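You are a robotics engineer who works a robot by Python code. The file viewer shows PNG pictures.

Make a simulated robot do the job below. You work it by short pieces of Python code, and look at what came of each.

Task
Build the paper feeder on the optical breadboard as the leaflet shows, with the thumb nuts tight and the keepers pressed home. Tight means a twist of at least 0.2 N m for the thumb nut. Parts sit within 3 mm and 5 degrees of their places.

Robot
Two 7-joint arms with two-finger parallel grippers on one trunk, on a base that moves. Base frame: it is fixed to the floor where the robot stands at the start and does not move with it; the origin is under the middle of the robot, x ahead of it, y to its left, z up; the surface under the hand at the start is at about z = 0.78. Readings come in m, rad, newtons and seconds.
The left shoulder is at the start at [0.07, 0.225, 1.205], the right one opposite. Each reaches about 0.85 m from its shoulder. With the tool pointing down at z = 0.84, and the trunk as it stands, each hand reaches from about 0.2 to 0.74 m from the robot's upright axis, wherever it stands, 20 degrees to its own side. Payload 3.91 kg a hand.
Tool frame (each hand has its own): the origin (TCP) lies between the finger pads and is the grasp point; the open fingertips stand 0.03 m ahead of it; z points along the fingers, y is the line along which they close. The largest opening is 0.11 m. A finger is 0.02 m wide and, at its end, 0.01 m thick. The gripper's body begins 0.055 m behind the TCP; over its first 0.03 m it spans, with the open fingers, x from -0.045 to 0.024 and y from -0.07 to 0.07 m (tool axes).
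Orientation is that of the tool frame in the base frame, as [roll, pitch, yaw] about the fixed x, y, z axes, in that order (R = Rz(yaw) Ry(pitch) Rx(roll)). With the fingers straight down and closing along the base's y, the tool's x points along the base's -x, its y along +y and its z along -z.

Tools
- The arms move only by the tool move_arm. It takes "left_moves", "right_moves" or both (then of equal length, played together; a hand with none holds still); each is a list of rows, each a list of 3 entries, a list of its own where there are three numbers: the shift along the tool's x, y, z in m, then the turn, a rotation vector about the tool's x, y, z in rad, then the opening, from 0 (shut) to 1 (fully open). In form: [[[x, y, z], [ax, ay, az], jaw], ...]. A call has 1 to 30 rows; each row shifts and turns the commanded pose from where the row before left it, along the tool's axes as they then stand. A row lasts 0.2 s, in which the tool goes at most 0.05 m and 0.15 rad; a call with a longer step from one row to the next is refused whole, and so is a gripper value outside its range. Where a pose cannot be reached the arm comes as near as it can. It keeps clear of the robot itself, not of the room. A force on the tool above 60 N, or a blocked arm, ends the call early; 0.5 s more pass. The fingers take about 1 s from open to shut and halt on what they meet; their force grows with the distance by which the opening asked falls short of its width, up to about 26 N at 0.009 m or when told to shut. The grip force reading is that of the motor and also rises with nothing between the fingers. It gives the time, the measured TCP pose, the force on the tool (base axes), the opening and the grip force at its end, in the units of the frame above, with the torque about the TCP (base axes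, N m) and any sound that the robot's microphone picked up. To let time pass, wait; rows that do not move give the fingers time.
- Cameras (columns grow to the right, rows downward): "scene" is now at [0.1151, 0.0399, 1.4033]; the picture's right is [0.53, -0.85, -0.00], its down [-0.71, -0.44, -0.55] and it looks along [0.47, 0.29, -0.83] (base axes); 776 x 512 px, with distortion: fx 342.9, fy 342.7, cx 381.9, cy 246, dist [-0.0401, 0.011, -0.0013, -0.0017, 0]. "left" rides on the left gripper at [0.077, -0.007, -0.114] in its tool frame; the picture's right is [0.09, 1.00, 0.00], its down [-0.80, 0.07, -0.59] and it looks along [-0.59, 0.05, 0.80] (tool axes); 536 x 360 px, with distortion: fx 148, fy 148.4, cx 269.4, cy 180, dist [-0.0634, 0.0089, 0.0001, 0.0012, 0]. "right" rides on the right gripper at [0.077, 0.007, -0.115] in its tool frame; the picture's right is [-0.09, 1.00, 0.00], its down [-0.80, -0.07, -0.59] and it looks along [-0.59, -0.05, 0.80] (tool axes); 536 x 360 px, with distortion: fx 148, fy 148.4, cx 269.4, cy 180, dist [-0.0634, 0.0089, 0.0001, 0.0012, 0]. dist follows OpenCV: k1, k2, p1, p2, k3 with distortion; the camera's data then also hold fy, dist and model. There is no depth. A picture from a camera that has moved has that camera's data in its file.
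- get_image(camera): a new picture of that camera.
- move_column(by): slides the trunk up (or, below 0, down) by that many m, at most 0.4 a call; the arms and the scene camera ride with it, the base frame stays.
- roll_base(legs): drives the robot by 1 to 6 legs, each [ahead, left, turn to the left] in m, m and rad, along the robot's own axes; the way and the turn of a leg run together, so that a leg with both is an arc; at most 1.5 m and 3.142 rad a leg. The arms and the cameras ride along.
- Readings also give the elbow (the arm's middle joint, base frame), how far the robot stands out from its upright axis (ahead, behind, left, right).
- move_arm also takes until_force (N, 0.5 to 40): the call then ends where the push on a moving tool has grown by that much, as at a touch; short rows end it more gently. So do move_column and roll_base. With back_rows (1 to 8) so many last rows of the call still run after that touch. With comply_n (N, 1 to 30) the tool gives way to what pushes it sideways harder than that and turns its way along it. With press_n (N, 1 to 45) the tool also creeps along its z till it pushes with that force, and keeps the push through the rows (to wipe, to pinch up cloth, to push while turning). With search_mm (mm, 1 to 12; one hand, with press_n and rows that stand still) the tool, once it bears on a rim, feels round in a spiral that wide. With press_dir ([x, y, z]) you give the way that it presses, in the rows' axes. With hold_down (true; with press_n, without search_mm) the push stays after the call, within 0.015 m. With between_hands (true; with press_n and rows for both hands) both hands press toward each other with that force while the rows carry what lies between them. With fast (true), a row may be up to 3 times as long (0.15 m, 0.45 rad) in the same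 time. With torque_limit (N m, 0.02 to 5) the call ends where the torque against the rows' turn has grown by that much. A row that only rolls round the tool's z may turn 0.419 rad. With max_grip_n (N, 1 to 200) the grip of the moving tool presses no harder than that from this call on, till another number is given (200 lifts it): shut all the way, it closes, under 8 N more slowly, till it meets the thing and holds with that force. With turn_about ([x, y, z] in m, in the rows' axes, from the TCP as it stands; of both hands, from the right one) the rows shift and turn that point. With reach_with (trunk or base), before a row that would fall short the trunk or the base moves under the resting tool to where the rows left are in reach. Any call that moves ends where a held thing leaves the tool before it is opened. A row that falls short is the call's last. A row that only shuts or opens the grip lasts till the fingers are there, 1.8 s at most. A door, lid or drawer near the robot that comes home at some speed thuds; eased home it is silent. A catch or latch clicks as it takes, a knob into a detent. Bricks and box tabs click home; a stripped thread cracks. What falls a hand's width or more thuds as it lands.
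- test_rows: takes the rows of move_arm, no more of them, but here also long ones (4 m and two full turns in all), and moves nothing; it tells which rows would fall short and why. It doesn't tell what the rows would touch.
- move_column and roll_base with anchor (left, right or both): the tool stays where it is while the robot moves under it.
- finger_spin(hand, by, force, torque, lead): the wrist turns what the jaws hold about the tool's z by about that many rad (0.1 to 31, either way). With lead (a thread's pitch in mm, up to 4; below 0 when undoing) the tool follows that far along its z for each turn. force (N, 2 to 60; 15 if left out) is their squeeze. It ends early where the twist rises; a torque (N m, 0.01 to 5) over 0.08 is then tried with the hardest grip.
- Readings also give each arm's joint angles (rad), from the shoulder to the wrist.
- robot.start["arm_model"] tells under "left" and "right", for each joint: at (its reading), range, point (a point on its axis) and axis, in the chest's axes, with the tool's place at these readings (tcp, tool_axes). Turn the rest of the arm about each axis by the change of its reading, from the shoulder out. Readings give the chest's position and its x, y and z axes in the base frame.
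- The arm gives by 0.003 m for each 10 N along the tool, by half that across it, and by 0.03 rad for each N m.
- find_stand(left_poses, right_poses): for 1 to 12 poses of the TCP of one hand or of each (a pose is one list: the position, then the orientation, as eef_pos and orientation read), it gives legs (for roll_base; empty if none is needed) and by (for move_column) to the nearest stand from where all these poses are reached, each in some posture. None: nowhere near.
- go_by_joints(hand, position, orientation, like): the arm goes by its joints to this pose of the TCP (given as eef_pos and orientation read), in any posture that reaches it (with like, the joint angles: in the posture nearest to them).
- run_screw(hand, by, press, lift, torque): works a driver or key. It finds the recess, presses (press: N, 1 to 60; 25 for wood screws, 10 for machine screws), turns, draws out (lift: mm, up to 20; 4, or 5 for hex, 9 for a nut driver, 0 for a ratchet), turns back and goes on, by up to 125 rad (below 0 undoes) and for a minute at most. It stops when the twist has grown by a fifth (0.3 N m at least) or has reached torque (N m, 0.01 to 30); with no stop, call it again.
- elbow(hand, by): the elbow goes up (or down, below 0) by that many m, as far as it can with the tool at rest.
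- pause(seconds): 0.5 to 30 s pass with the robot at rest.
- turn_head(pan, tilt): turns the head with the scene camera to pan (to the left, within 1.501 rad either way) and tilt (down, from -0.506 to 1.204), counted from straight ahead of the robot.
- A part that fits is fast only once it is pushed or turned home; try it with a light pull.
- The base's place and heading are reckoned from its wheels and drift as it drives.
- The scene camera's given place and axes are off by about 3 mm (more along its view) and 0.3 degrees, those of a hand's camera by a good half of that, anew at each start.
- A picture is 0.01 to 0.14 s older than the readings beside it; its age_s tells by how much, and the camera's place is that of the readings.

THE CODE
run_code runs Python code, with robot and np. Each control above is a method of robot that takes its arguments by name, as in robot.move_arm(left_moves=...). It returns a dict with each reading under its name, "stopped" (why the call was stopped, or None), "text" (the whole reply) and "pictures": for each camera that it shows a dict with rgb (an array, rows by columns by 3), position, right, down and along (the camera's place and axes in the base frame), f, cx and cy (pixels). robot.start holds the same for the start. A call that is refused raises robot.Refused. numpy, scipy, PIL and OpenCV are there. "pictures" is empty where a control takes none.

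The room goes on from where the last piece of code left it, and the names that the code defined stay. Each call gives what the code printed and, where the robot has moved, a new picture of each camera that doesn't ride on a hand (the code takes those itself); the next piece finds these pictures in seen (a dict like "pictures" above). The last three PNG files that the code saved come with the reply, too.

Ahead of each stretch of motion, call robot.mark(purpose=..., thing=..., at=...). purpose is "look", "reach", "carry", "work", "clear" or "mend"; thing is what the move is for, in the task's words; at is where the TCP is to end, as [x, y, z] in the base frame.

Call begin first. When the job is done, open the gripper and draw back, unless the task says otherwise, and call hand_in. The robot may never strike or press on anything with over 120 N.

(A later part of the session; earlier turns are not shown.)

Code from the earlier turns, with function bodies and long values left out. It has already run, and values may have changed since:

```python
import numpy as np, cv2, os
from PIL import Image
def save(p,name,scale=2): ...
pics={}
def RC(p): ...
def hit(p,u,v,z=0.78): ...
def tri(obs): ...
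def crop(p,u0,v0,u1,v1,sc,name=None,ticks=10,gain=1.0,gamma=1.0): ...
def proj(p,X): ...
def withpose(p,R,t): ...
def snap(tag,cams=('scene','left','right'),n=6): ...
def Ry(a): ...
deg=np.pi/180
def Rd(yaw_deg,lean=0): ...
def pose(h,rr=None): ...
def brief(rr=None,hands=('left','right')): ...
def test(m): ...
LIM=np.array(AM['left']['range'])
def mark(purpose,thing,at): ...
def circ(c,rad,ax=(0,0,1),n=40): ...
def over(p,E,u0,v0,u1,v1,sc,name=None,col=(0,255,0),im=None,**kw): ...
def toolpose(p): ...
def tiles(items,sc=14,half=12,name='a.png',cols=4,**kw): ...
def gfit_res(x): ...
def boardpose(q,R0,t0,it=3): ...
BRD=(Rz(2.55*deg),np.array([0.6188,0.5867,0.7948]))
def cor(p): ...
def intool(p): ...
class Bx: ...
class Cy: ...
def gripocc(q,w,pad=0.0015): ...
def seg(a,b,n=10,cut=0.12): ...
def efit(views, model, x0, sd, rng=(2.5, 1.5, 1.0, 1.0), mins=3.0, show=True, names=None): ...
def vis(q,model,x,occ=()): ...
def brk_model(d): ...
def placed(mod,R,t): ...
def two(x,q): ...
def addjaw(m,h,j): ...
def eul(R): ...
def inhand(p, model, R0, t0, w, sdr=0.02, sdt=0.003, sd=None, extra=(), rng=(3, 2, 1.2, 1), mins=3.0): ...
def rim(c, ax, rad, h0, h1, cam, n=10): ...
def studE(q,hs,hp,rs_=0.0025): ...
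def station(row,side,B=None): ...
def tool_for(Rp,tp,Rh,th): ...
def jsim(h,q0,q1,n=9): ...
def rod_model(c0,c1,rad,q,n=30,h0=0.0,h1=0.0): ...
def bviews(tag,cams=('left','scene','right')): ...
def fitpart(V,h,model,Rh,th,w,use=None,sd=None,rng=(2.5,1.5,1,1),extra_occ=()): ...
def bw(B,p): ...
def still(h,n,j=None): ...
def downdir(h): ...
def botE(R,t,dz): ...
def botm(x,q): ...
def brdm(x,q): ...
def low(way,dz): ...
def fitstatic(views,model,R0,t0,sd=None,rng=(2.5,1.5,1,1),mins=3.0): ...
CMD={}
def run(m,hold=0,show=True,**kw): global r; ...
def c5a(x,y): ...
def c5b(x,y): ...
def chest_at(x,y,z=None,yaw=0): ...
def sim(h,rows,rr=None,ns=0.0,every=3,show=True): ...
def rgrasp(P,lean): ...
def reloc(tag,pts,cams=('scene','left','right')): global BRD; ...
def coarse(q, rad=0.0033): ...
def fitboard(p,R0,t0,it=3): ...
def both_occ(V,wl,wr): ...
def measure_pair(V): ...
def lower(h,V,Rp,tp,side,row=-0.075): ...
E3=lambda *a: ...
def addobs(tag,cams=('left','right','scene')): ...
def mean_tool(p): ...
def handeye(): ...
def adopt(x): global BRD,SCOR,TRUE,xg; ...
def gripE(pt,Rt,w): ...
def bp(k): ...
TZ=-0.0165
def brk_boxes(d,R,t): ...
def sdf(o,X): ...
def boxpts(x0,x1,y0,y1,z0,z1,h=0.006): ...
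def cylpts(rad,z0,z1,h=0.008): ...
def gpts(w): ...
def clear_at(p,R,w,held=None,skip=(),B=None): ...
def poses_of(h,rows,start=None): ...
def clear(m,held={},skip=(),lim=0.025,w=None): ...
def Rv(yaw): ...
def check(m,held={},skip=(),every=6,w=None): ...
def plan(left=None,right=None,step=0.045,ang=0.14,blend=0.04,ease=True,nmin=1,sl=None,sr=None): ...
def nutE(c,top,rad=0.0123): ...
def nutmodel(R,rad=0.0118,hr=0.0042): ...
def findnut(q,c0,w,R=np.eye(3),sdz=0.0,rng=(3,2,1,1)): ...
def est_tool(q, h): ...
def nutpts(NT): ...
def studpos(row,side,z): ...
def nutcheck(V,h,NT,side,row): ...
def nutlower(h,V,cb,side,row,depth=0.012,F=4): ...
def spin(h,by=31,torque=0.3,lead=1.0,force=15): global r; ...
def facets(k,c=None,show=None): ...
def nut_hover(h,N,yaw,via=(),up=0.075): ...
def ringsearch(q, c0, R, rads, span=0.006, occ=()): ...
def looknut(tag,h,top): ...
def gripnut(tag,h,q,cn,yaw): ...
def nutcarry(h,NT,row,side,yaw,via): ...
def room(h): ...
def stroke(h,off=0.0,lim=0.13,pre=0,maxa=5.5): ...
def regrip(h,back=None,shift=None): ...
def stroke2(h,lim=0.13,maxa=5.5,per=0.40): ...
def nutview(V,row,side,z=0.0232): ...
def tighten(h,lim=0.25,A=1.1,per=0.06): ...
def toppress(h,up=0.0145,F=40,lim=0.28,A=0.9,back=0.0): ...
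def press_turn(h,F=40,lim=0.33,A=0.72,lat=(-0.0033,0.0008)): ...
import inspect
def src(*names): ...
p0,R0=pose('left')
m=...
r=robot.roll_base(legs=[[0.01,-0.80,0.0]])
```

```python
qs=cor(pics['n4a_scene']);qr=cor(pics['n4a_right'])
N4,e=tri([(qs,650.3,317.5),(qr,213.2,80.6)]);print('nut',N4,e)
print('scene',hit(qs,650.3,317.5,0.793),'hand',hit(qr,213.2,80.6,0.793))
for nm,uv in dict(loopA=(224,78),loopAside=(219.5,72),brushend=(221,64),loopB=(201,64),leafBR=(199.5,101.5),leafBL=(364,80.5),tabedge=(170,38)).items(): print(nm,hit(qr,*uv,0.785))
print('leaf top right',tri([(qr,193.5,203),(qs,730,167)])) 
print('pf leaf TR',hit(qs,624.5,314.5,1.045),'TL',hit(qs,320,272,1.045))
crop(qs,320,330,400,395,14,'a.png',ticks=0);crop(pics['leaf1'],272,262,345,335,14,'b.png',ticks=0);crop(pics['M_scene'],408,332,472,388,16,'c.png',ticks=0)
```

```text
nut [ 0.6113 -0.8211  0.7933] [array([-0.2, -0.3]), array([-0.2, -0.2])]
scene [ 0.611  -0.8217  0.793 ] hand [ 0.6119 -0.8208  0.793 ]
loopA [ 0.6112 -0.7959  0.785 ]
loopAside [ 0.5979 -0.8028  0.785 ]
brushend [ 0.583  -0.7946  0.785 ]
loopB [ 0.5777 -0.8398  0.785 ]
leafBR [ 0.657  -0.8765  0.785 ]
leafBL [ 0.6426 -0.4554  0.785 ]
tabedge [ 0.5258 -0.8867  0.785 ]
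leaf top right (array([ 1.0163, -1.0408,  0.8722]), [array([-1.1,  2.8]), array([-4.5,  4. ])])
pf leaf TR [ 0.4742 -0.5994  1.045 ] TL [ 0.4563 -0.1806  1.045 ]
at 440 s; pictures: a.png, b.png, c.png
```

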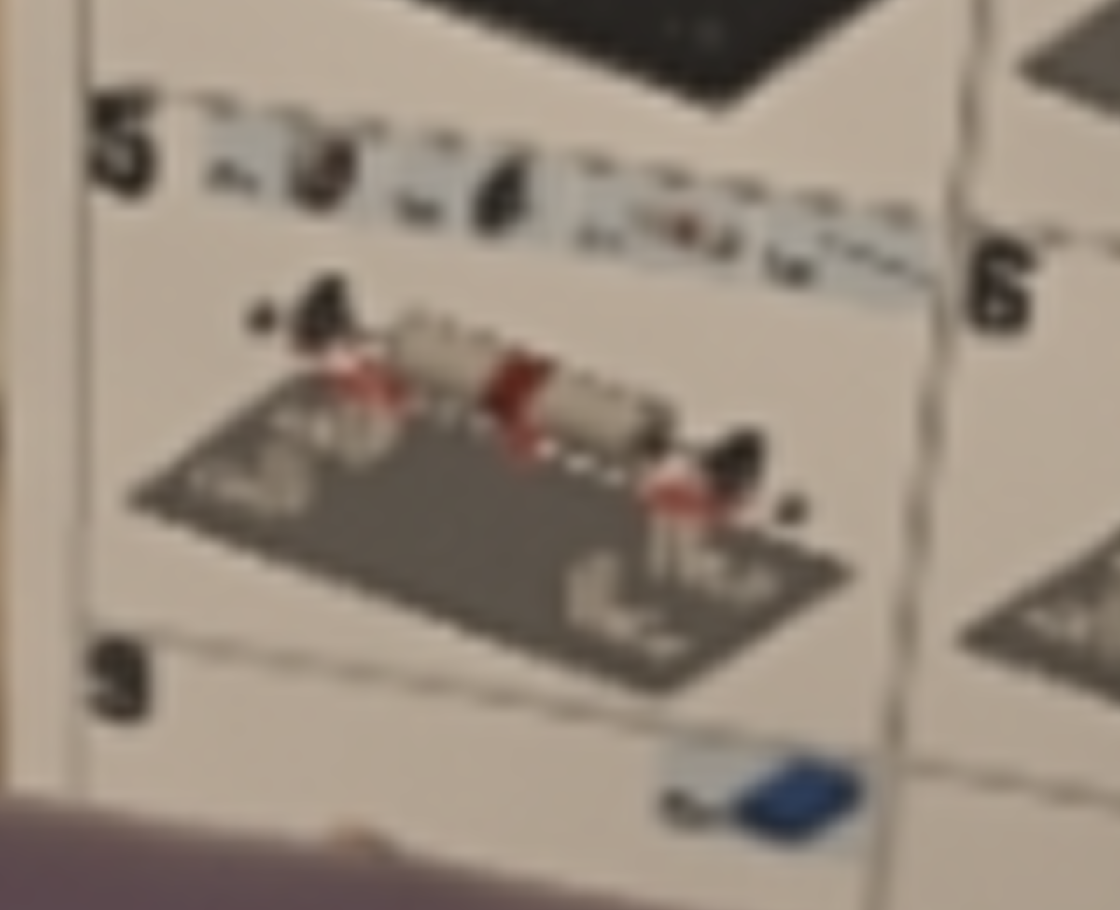

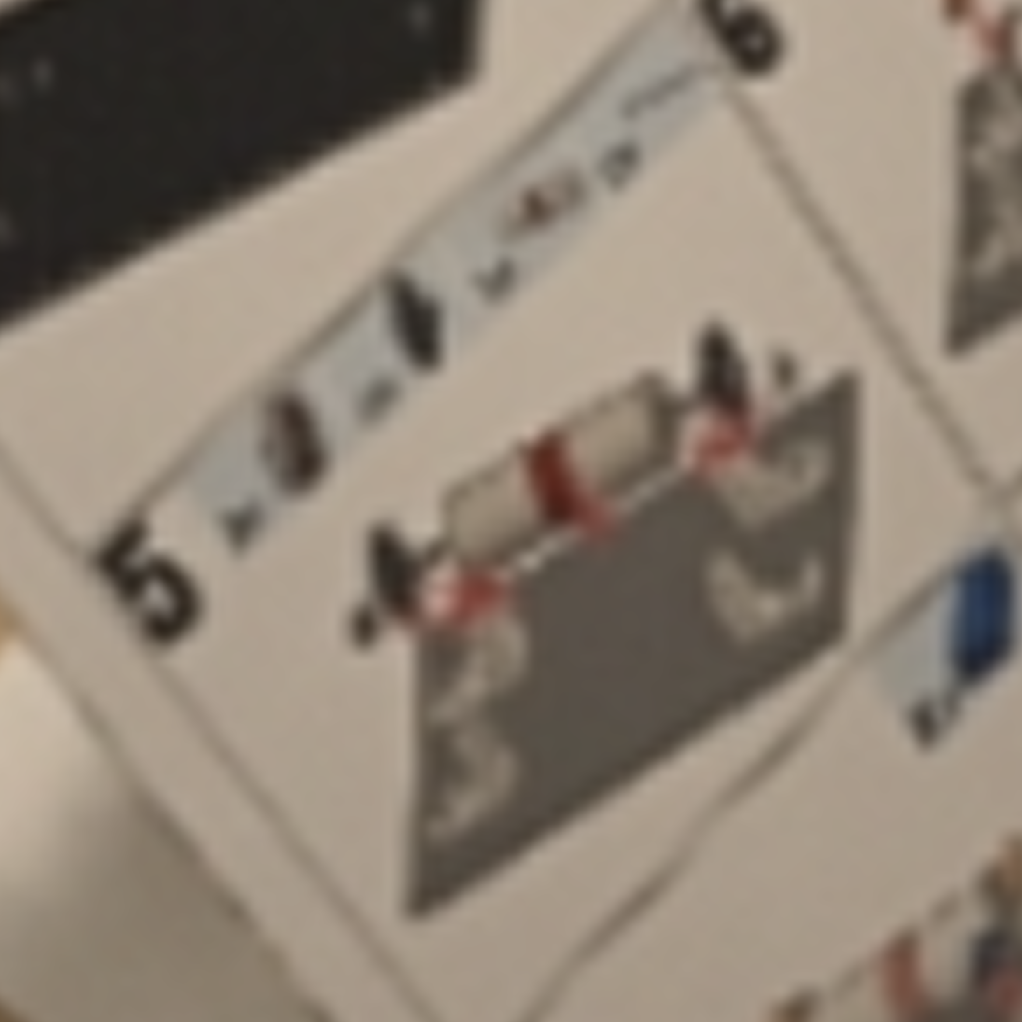

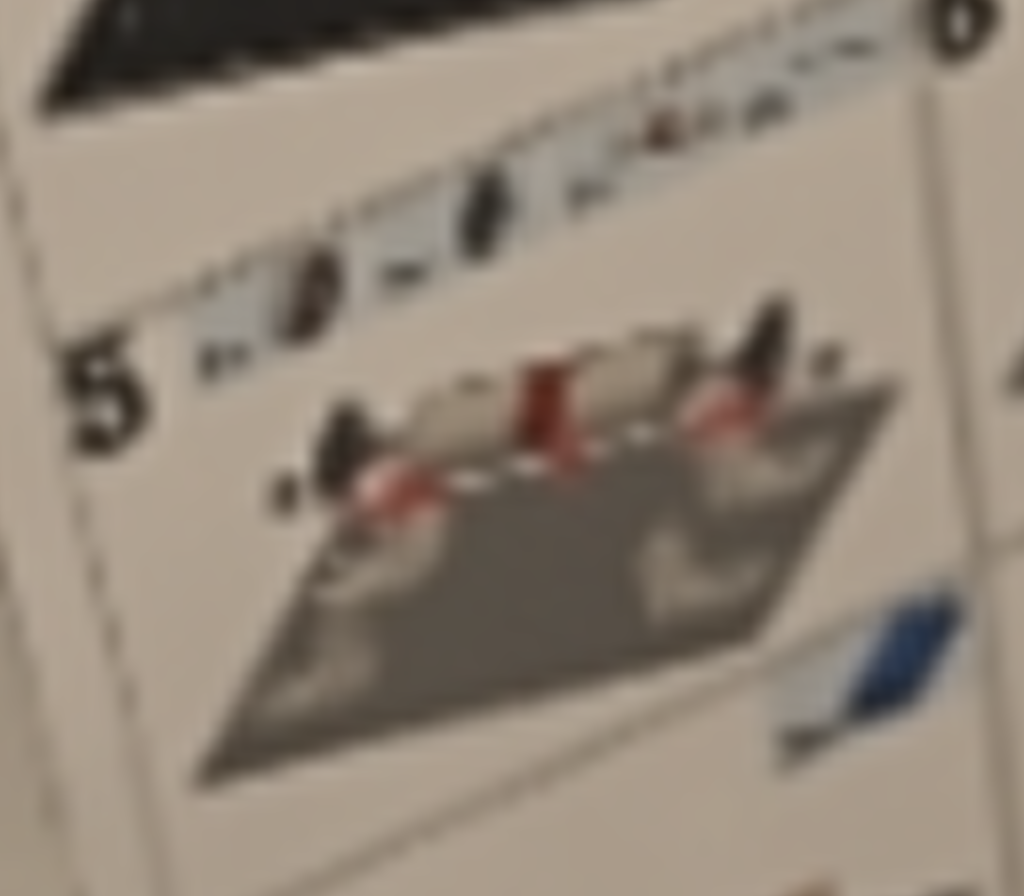

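```python
def leafpts(a,b,slope=0.135,z0=0.782,z1=1.045):
    s_,t_=np.meshgrid(np.linspace(0,1,60),np.linspace(0,1,40));a=np.array(a);b=np.array(b)
    P=a+(b-a)*s_.ravel()[:,None];return np.c_[P[:,0]+slope*t_.ravel(),P[:,1],z0+(z1-z0)*t_.ravel()]
from scipy.spatial import cKDTree
LEAF=cKDTree(np.vstack([leafpts((0.6426,-0.455),(0.657,-0.877)),leafpts((0.321,-0.18),(0.339,-0.60))]))
def leafclear(m,tree=None):
    tree=tree or LEAF
    for k,rows in m.items():
        h=k[:-6];best={}
        for i,(p,R,ww) in enumerate(poses_of(h,rows)):
            for part,X in gpts(ww).items():
                d=tree.query(X@R.T+p)[0].min()
                if d<best.get(part,(9,))[0]: best[part]=(round(d,3),i//2)
        for i,(q,(p,R,pts,axs)) in enumerate(sim(h,rows,show=False)):
            L=np.vstack([np.linspace(pts[3],pts[4],10),np.linspace(pts[4],p-0.12*R[:,2],6)]);d=tree.query(L)[0].min()-0.055
            if d<best.get('arm',(9,))[0]: best['arm']=(round(d,3),i)
        print(h,best)
N4=np.array([0.6115,-0.821,0.7942])
Hn=np.array([N4[0],N4[1],0.782+0.0325+0.025])
m=plan(right=[(Hn+[-0.01,0.0,0.10],Rv(75),0.33),(Hn,Rv(95),0.33)],step=0.04)
test(m);leafclear(m);sim('right',m['right_moves']);
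```

```text
14 rows: every row is in reach
right {'body': (np.float64(0.039), 13), 'cam': (np.float64(0.09), 13), 'fing': (np.float64(0.026), 13), 'arm': (np.float64(0.069), 13)}
   2 [ 0.614 -0.728  1.061] [ 2.09  1.22 -2.1   1.72 -1.36  0.12  1.71] e 0.000 elbow [ 0.3  -0.83  1.33]
   5 [ 0.607 -0.766  1.013] [ 2.03  1.22 -2.19  1.6  -1.28  0.15  1.2 ] e 0.000 elbow [ 0.3  -0.83  1.33]
   8 [ 0.601 -0.804  0.966] [ 1.95  1.17 -2.28  1.45 -1.19  0.19  0.72] e 0.000 elbow [ 0.32 -0.83  1.32]
   11 [ 0.604 -0.823  0.886] [ 1.76  1.05 -2.37  1.28 -0.96  0.26  0.34] e 0.000 elbow [ 0.35 -0.81  1.3 ]
   13 [ 0.609 -0.823  0.841] [ 1.63  0.97 -2.4   1.18 -0.83  0.3   0.23] e 0.000 elbow [ 0.38 -0.8   1.28]
at 440 s; pictures: scene
```

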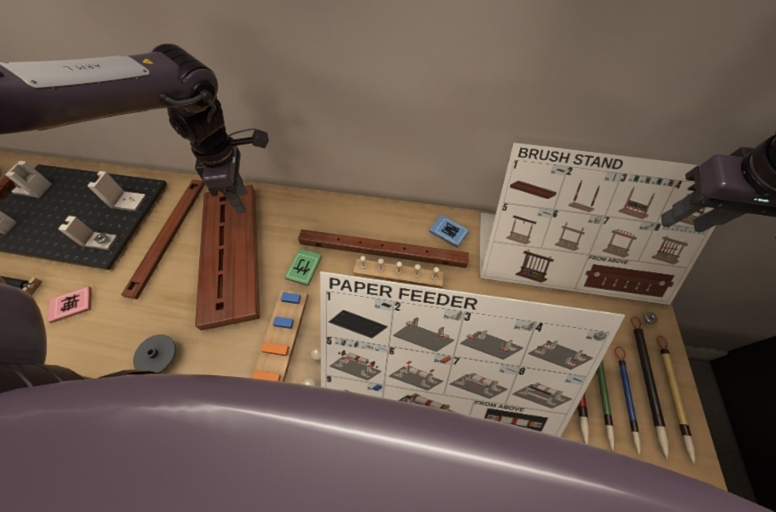

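```python
mark('reach','thumb nut',Hn)
CMD['right']=pose('right')
run(m,hold=1)
q,cn=looknut('n4b','right',N4)
crop(q,168,60,368,220,6,'b.png',ticks=20,gamma=0.8);
```

```text
meas-cmd right [4.  2.8 0.2] [ 0.17 -0.19 -0.08]
t 443.7 stopped None
  right [ 0.6155 -0.8182  0.8397] rpy* [-0.32 -0.11 94.92] F [-0.7, -0.4, 0.1] M [0.02, 0.0, -0.01] w 0.0369 gf 0.1 q [ 1.47  1.01 -2.11  1.13 -0.96  0.21  0.11]
  > right joints allow a turn about the tool's z of: [3.142, -3.316]
pts [74] rms 0.11
  x=610.48(0.07) y=-821.40(0.07) R=11.59(0.06) r=4.00(0.09)
nut [ 0.6105 -0.8214  0.7942] expected [ 0.6115 -0.821   0.7942] tcp [ 0.6145 -0.8172  0.838 ] cmd [ 0.6115 -0.821   0.8395]
at 444 s; pictures: scene, a.png, b.png
```

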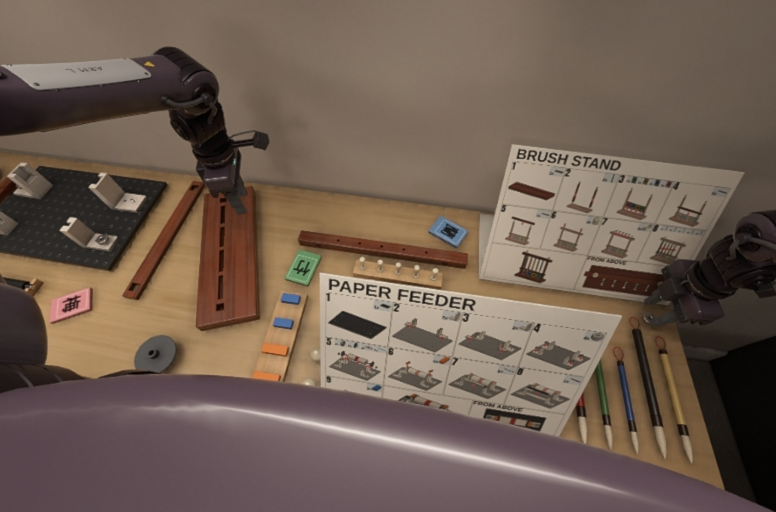

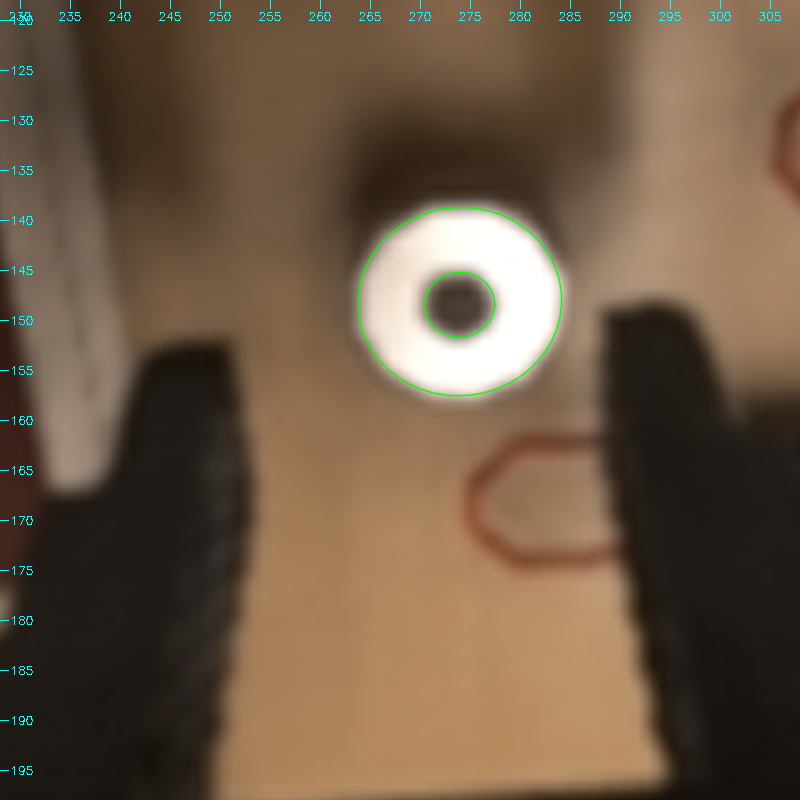

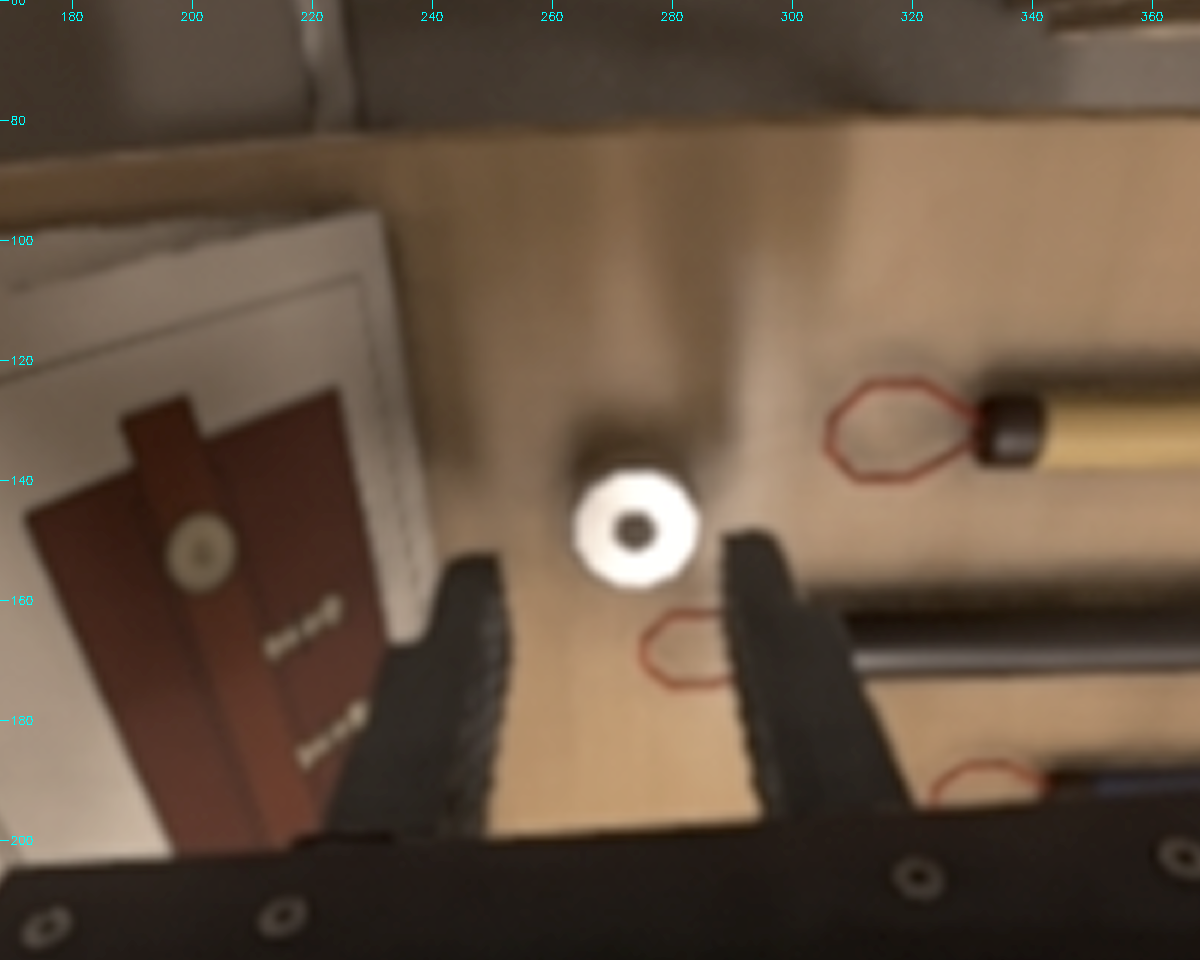

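```python
ct=gripnut('n4c','right',q,cn,95);print(ct*1000)
```

```text
meas-cmd right [ 2.4  0.2 -1. ] [ 0.01 -0.09  0.01]
t 446.0 stopped None
  right [ 0.6098 -0.8251  0.8158] rpy* [-0.03  0.23 94.92] F [-0.1, -0.2, 1.0] M [0.01, -0.03, 0.0] w 0.0245 gf 26.2 q [ 1.4   0.99 -2.11  1.08 -0.91  0.21  0.11]
  > right joints allow a turn about the tool's z of: [3.142, -3.316]
pts [74] rms 0.13
  x=-2.97(0.07) y=0.16(0.06) R=11.73(0.05) r=3.99(0.09)
[-2.9712  0.1642 21.3   ]
at 446 s; pictures: scene, a.png
```

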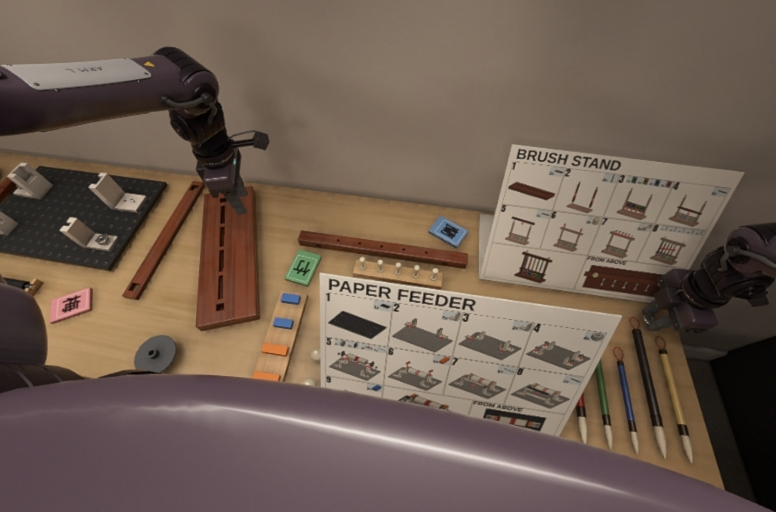

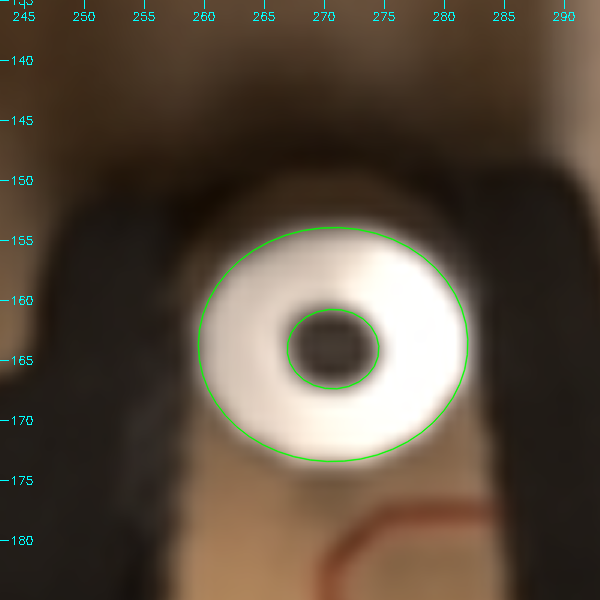

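```python
NT=ct.copy();p0,R0=CMD['right']
Rup=Ry(-12*deg)@Rv(200)
m=plan(right=[(p0+[-0.005,0,0.06],Rv(100)),(np.array([0.60,-0.76,0.99]),Ry(-5*deg)@Rv(150)),(np.array([0.60,-0.68,1.10]),Rup)],step=0.04)
test(m);leafclear(m);sim('right',m['right_moves']);
```

```text
16 rows: every row is in reach
right {'body': (np.float64(0.037), 0), 'cam': (np.float64(0.088), 0), 'fing': (np.float64(0.041), 0), 'arm': (np.float64(0.071), 0)}
   2 [ 0.6   -0.815  0.895] [ 1.65  1.13 -2.14  1.33 -1.08  0.14 -0.1 ] e 0.000 elbow [ 0.34 -0.82  1.29]
   5 [ 0.599 -0.786  0.947] [ 1.81  1.2  -2.15  1.52 -1.17  0.08 -0.41] e 0.000 elbow [ 0.32 -0.83  1.3 ]
   8 [ 0.597 -0.755  0.997] [ 1.95  1.25 -2.13  1.67 -1.27  0.05 -0.71] e 0.000 elbow [ 0.3  -0.84  1.32]
   11 [ 0.597 -0.72   1.047] [ 2.06  1.25 -2.09  1.81 -1.36  0.04 -0.97] e 0.000 elbow [ 0.3  -0.84  1.33]
   14 [ 0.597 -0.686  1.093] [ 2.16  1.23 -2.05  1.9  -1.42  0.07 -1.22] e 0.000 elbow [ 0.3  -0.83  1.34]
   15 [ 0.597 -0.681  1.1  ] [ 2.17  1.22 -2.04  1.91 -1.43  0.08 -1.26] e 0.000 elbow [ 0.3  -0.83  1.35]
at 446 s; pictures: scene
```

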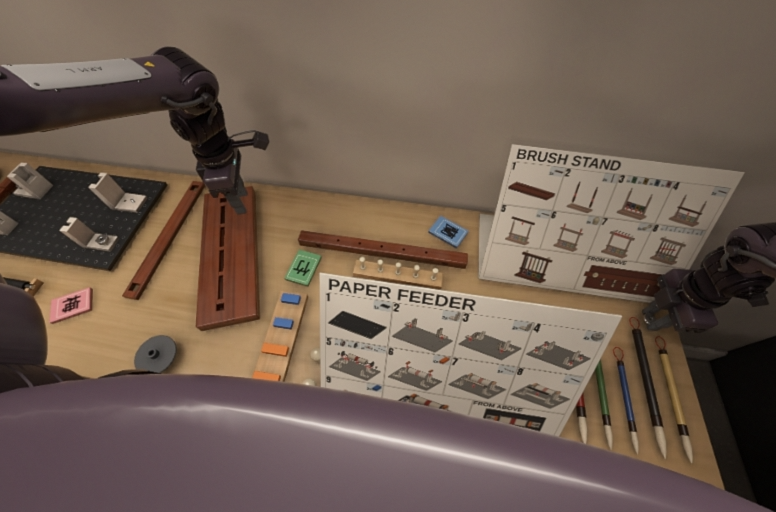

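```python
F1w=np.array([0.675,0.92,0.80]);F2w=np.array([0.35,0.16,0.80])
def inview(q,X):
    c=(X-np.array(q['position']))@RC(q)
    if c[2]<0.02 or np.hypot(c[0],c[1])>2.2*c[2]: return None
    u,v=proj(q,X)[0]
    if 10<u<q['rgb'].shape[1]-10 and 10<v<q['rgb'].shape[0]-10: return u,v,np.linalg.norm(c)
def gallery(X,size,name,keys=None,n=16,cols=4,px=330,gamma=0.75):
    L=[]
    for k,p in pics.items():
        if keys and k not in keys: continue
        try: q=cor(p)
        except Exception: q=p
        iv=inview(q,X)
        if iv is None: continue
        if not k.endswith('scene') and k!='leaf1' and iv[1]>200 and 120<iv[0]<420: continue
        s_=np.abs(proj(q,X+0.01*np.array(q['right']))[0]-iv[:2]).max()/0.01
        L.append((s_,k,q,iv))
    L.sort(key=lambda a:-a[0]);T=[]
    for s_,k,q,iv in L[:n]:
        hf=size*s_;im=crop(q,iv[0]-hf,iv[1]-hf,iv[0]+hf,iv[1]+hf,px/(2*hf),ticks=0,gamma=gamma);im=cv2.resize(im,(px,px))
        d=np.array(q['position'])-X;cv2.putText(im,'%s el%.0f'%(k,np.degrees(np.arcsin(d[2]/np.linalg.norm(d)))),(3,14),0,0.5,(0,255,255),1);T.append(im)
    while len(T)%cols: T.append(0*T[0])
    Image.fromarray(np.vstack([np.hstack(T[i:i+cols]) for i in range(0,len(T),cols)])).save(name)
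gallery(F1w,0.075,'a.png');gallery(F2w,0.075,'b.png')
```

```text
at 446 s; pictures: a.png, b.png
```

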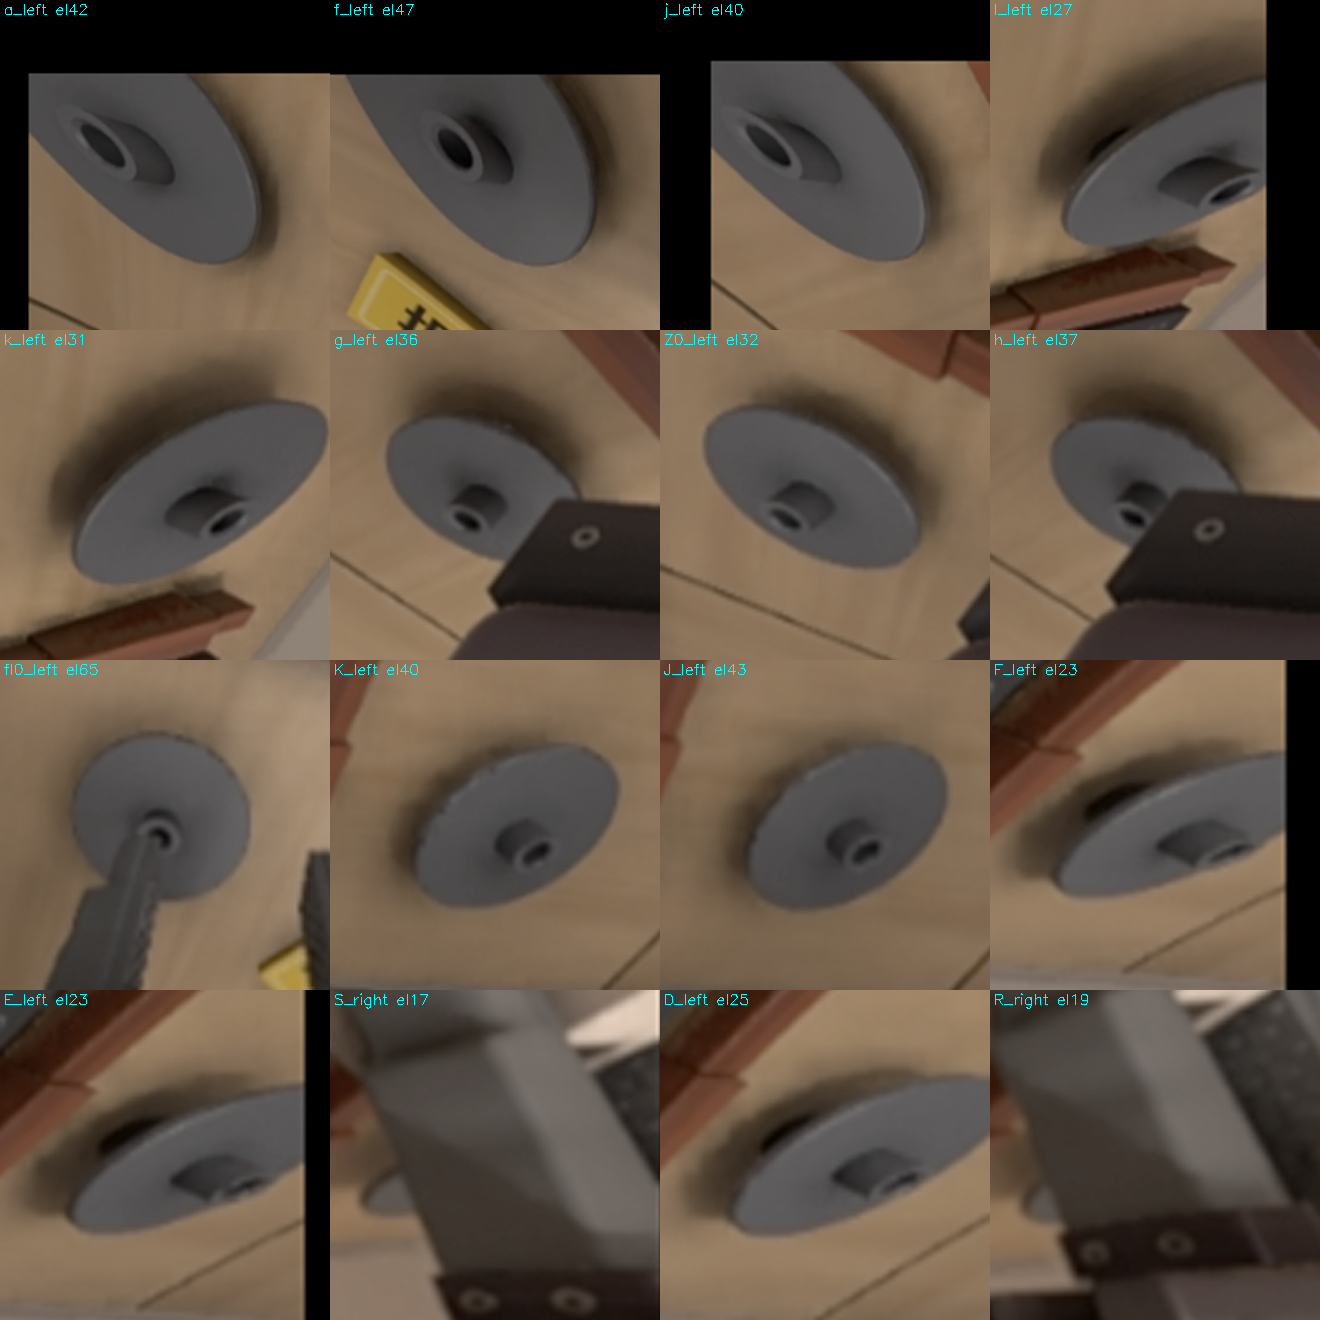

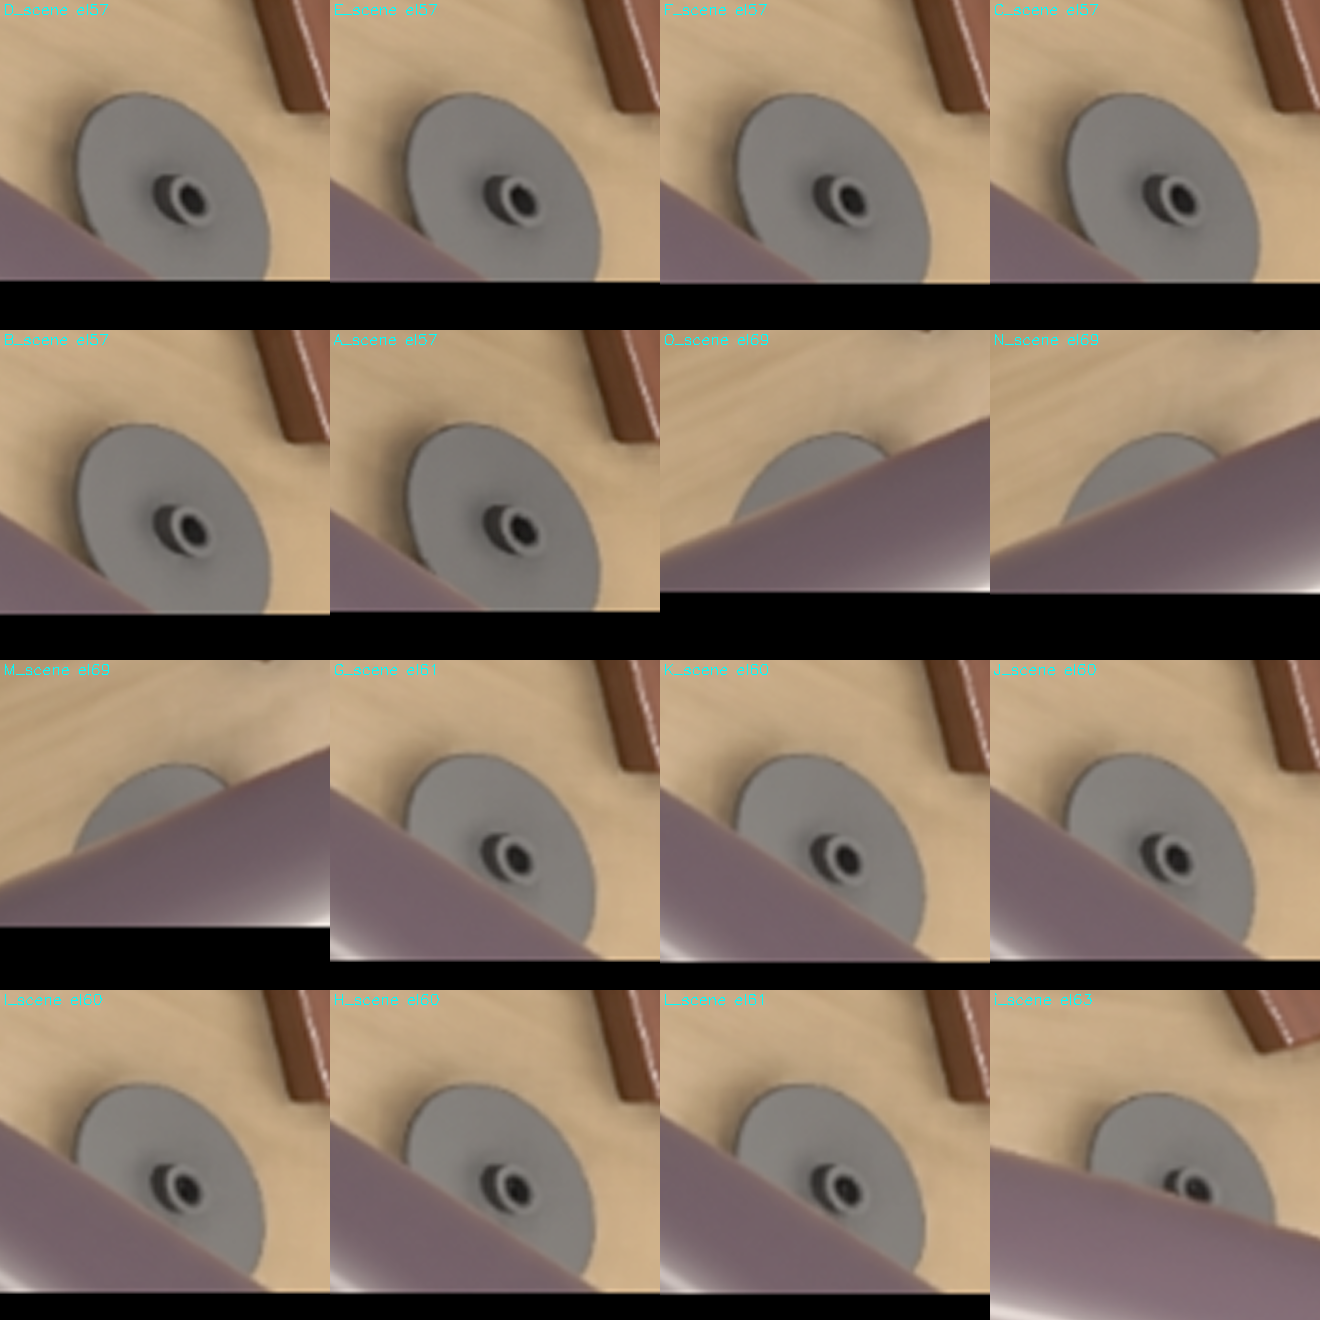

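```python
import io,contextlib
def quiet(f,*a,**k):
    with contextlib.redirect_stdout(io.StringIO()): return f(*a,**k)
def bview(key,B=None,fit=True):
    B=B or BRD;q=cor(pics[key])
    if fit:
        Rb,tb,qb=boardpose(q,*B)
    else:
        Rb,tb=B;qb=withpose(q,Rb.T@RC(q),Rb.T@(q['position']-tb))
    if 'Rt' in q: qb['Rt']=Rb.T@q['Rt'];qb['tcp']=Rb.T@(q['tcp']-tb)
    return qb
BRD_main=BRD
FV={}
for k in ['a_left','f_left','j_left','Z0_left','g_left','fl0_left','fl0_scene','k_left','l_left']:
    try: print(k,end=' ');FV[k]=bview(k)
    except Exception as e: print('fail',e);FV[k]=bview(k,fit=False)
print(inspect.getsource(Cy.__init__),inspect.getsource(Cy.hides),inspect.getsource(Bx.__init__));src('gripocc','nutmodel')
```

```text
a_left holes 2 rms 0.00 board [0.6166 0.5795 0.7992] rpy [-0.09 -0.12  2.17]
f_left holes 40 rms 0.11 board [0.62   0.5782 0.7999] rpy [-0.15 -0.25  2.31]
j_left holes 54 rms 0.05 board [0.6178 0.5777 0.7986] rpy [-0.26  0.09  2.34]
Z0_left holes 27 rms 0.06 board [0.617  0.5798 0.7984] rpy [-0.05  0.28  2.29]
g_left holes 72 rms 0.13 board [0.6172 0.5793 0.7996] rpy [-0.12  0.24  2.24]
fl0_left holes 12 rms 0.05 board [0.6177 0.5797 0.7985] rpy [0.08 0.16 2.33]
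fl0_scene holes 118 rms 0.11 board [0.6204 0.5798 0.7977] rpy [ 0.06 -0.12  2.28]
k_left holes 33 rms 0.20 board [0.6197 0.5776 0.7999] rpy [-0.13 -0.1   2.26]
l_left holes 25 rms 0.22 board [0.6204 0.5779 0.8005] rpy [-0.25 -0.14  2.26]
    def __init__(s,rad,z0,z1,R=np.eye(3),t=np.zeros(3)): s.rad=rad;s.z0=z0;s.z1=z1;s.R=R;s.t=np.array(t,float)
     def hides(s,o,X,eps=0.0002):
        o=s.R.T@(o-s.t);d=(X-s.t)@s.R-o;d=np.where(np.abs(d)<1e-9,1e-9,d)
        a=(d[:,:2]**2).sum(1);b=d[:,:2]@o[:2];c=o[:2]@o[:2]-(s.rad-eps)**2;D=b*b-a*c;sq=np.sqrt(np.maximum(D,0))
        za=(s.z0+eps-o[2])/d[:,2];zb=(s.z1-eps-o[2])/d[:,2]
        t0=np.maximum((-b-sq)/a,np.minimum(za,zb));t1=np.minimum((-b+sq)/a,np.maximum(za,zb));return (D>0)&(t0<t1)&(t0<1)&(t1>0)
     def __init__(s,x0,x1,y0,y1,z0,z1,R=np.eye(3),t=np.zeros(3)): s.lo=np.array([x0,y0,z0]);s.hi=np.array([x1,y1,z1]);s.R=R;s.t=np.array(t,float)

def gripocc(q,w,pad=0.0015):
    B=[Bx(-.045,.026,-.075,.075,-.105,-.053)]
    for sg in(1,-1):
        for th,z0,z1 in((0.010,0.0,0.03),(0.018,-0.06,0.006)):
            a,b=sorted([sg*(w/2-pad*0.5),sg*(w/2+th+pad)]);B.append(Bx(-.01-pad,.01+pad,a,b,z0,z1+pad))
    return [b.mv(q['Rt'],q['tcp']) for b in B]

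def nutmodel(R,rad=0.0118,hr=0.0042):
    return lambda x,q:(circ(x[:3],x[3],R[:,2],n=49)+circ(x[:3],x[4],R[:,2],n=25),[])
at 446 s; pictures: none, as the robot has not moved
```

```python
def flmodel0(x,q):
    cx,cy,zd,R,zh,rh,rb,rp=x;ax=np.array([0,0,1.]);c=lambda z:np.array([cx,cy,z])
    E=circ(c(zd),R,n=73)+circ(c(zh),rh,n=37)+circ(c(zh),rb,n=25)+circ(c(zd),rh,n=37)+rim(c(0),ax,rh,zd+0.001,zh-0.001,q['position'])+circ(c(TZ),rp,n=37)
    return E,[Cy(rh,zd,zh,t=c(0)),Cy(R,zd-0.002,zd,t=c(0)),Cy(rp,TZ,zd-0.002,t=c(0))]
X,e=tri([(FV['fl0_left'],250,150.5),(FV['fl0_scene'],*proj(FV['fl0_scene'],np.array([0.068,0.338,0.012]))[0])]);print(X,e)
ks=['f_left','j_left','Z0_left','g_left','k_left','l_left','fl0_left','fl0_scene']
x=np.array([0.068,0.338,0.0,0.04,0.014,0.009,0.0052,0.0133])
def showfl(x,ks,V=FV,model=flmodel0,c=None,size=0.06,name='a.png',px=400,cols=4,gamma=0.7):
    T=[]
    for k in ks:
        q=V[k];cc=np.array([x[0],x[1],x[2]]) if c is None else c;u,v=proj(q,cc)[0];s_=np.abs(proj(q,cc+0.01*RC(q)[:,0])[0]-[u,v]).max()/0.01;hf=size*s_
        im=over(q,vis(q,model,x) if model else [],u-hf,v-hf,u+hf,v+hf,px/(2*hf),ticks=0,gamma=gamma);T.append(cv2.resize(im,(px,px)))
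    while len(T)%cols: T.append(0*T[0])
    Image.fromarray(np.vstack([np.hstack(T[i:i+cols]) for i in range(0,len(T),cols)])).save(name)
showfl(x,ks)
```

```text
[0.0711 0.341  0.0073] [array([ 0., -0.]), array([-0., -0.])]
at 446 s; pictures: a.png
```

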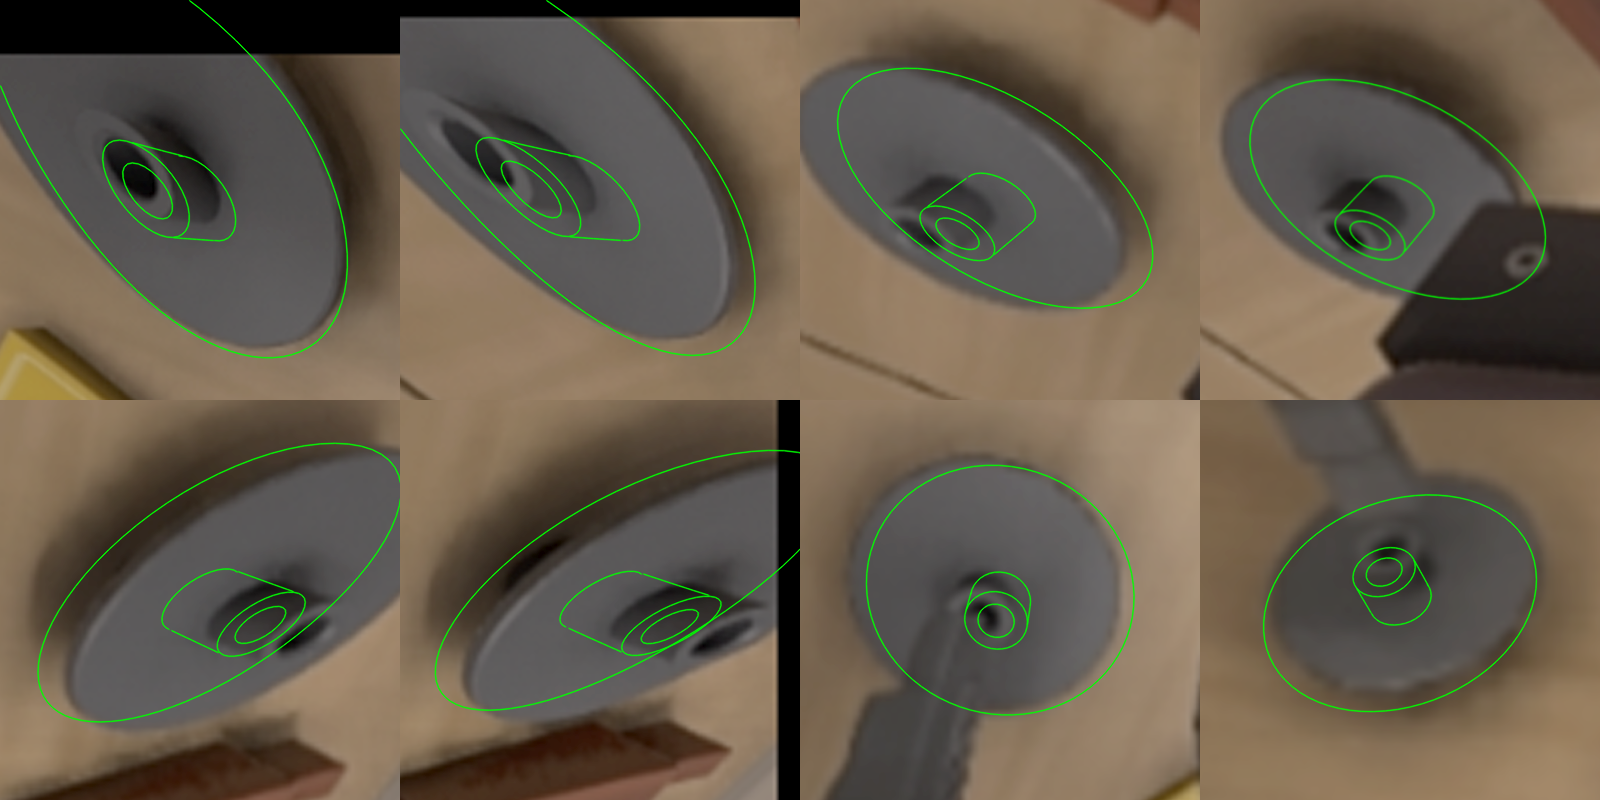

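```python
x=np.array([0.0725,0.3365,0.004,0.039,0.016,0.009,0.0052,0.0133])
x=efit([(FV[k],gripocc(FV[k],0.03) if 'Rt' in FV[k] else []) for k in ks],flmodel0,x,[.004,.004,.003,.002,.003,.001,.001,.001],names='x y zd R zh rh rb rp'.split(),rng=(5,4,3,2,1.5,1.5))
showfl(x,ks);xF1=x
```

```text
pts [112, 129, 124, 32, 150, 147, 83, 147] rms 0.3
  x=72.79(0.03) y=335.99(0.03) zd=6.26(0.03) R=40.00(0.03) zh=19.37(0.04) rh=8.36(0.04) rb=5.08(0.03) rp=8.75(0.27)
at 446 s; pictures: a.png
```

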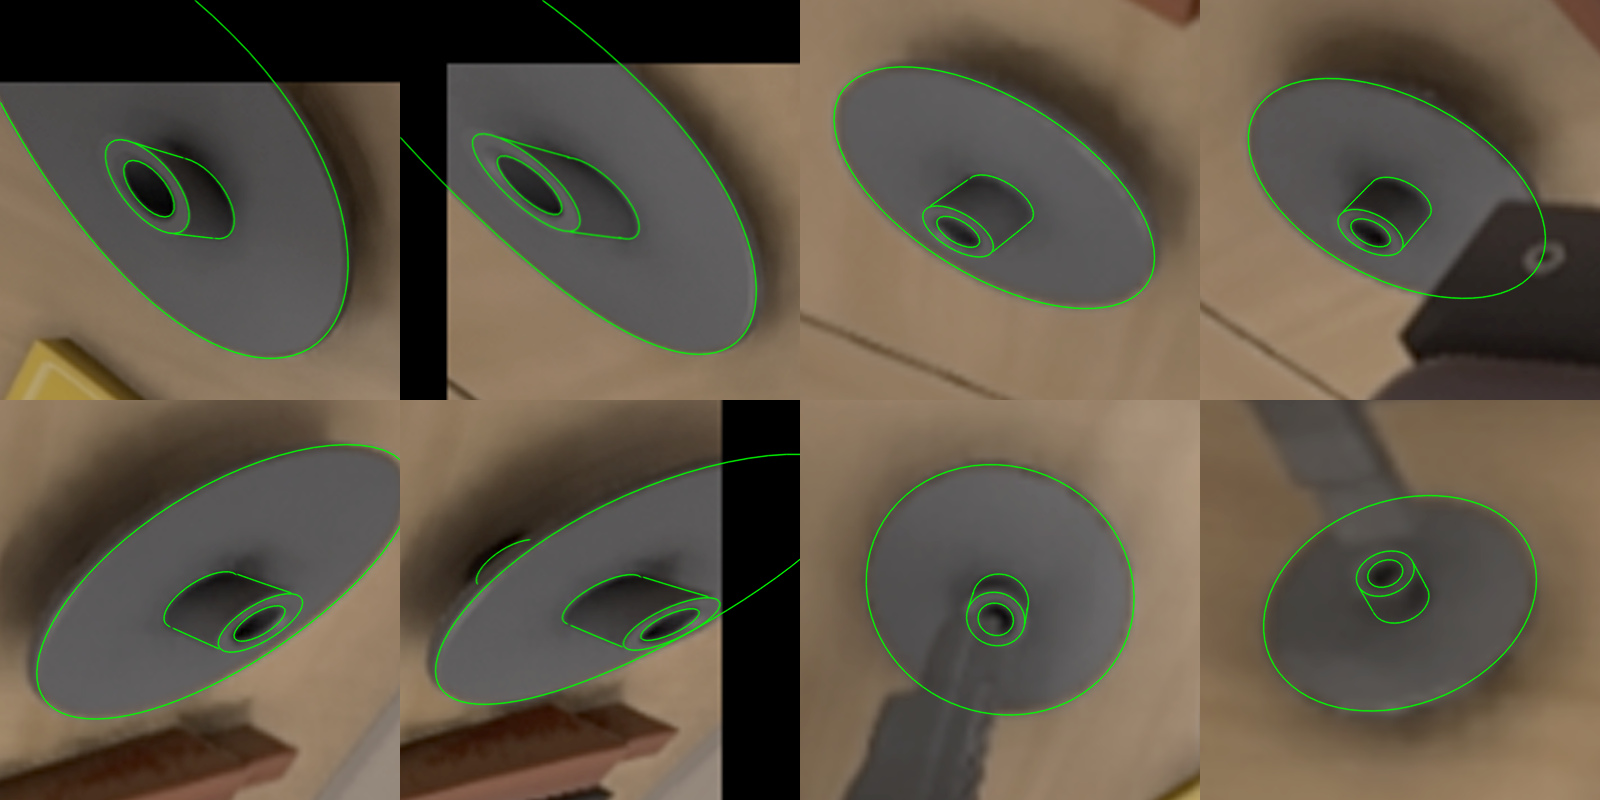

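```python
gallery(np.array([0.307,0.735,0.80]),0.035,'a.png',n=12,px=380);gallery(bw(BRD,[-0.0557,0.2871,-0.01]),0.022,'b.png',n=12,px=380);gallery(bw(BRD,[-0.2077,0.3554,0.155]),0.05,'c.png',n=12,px=380)
```

```text
at 446 s; pictures: a.png, b.png, c.png
```

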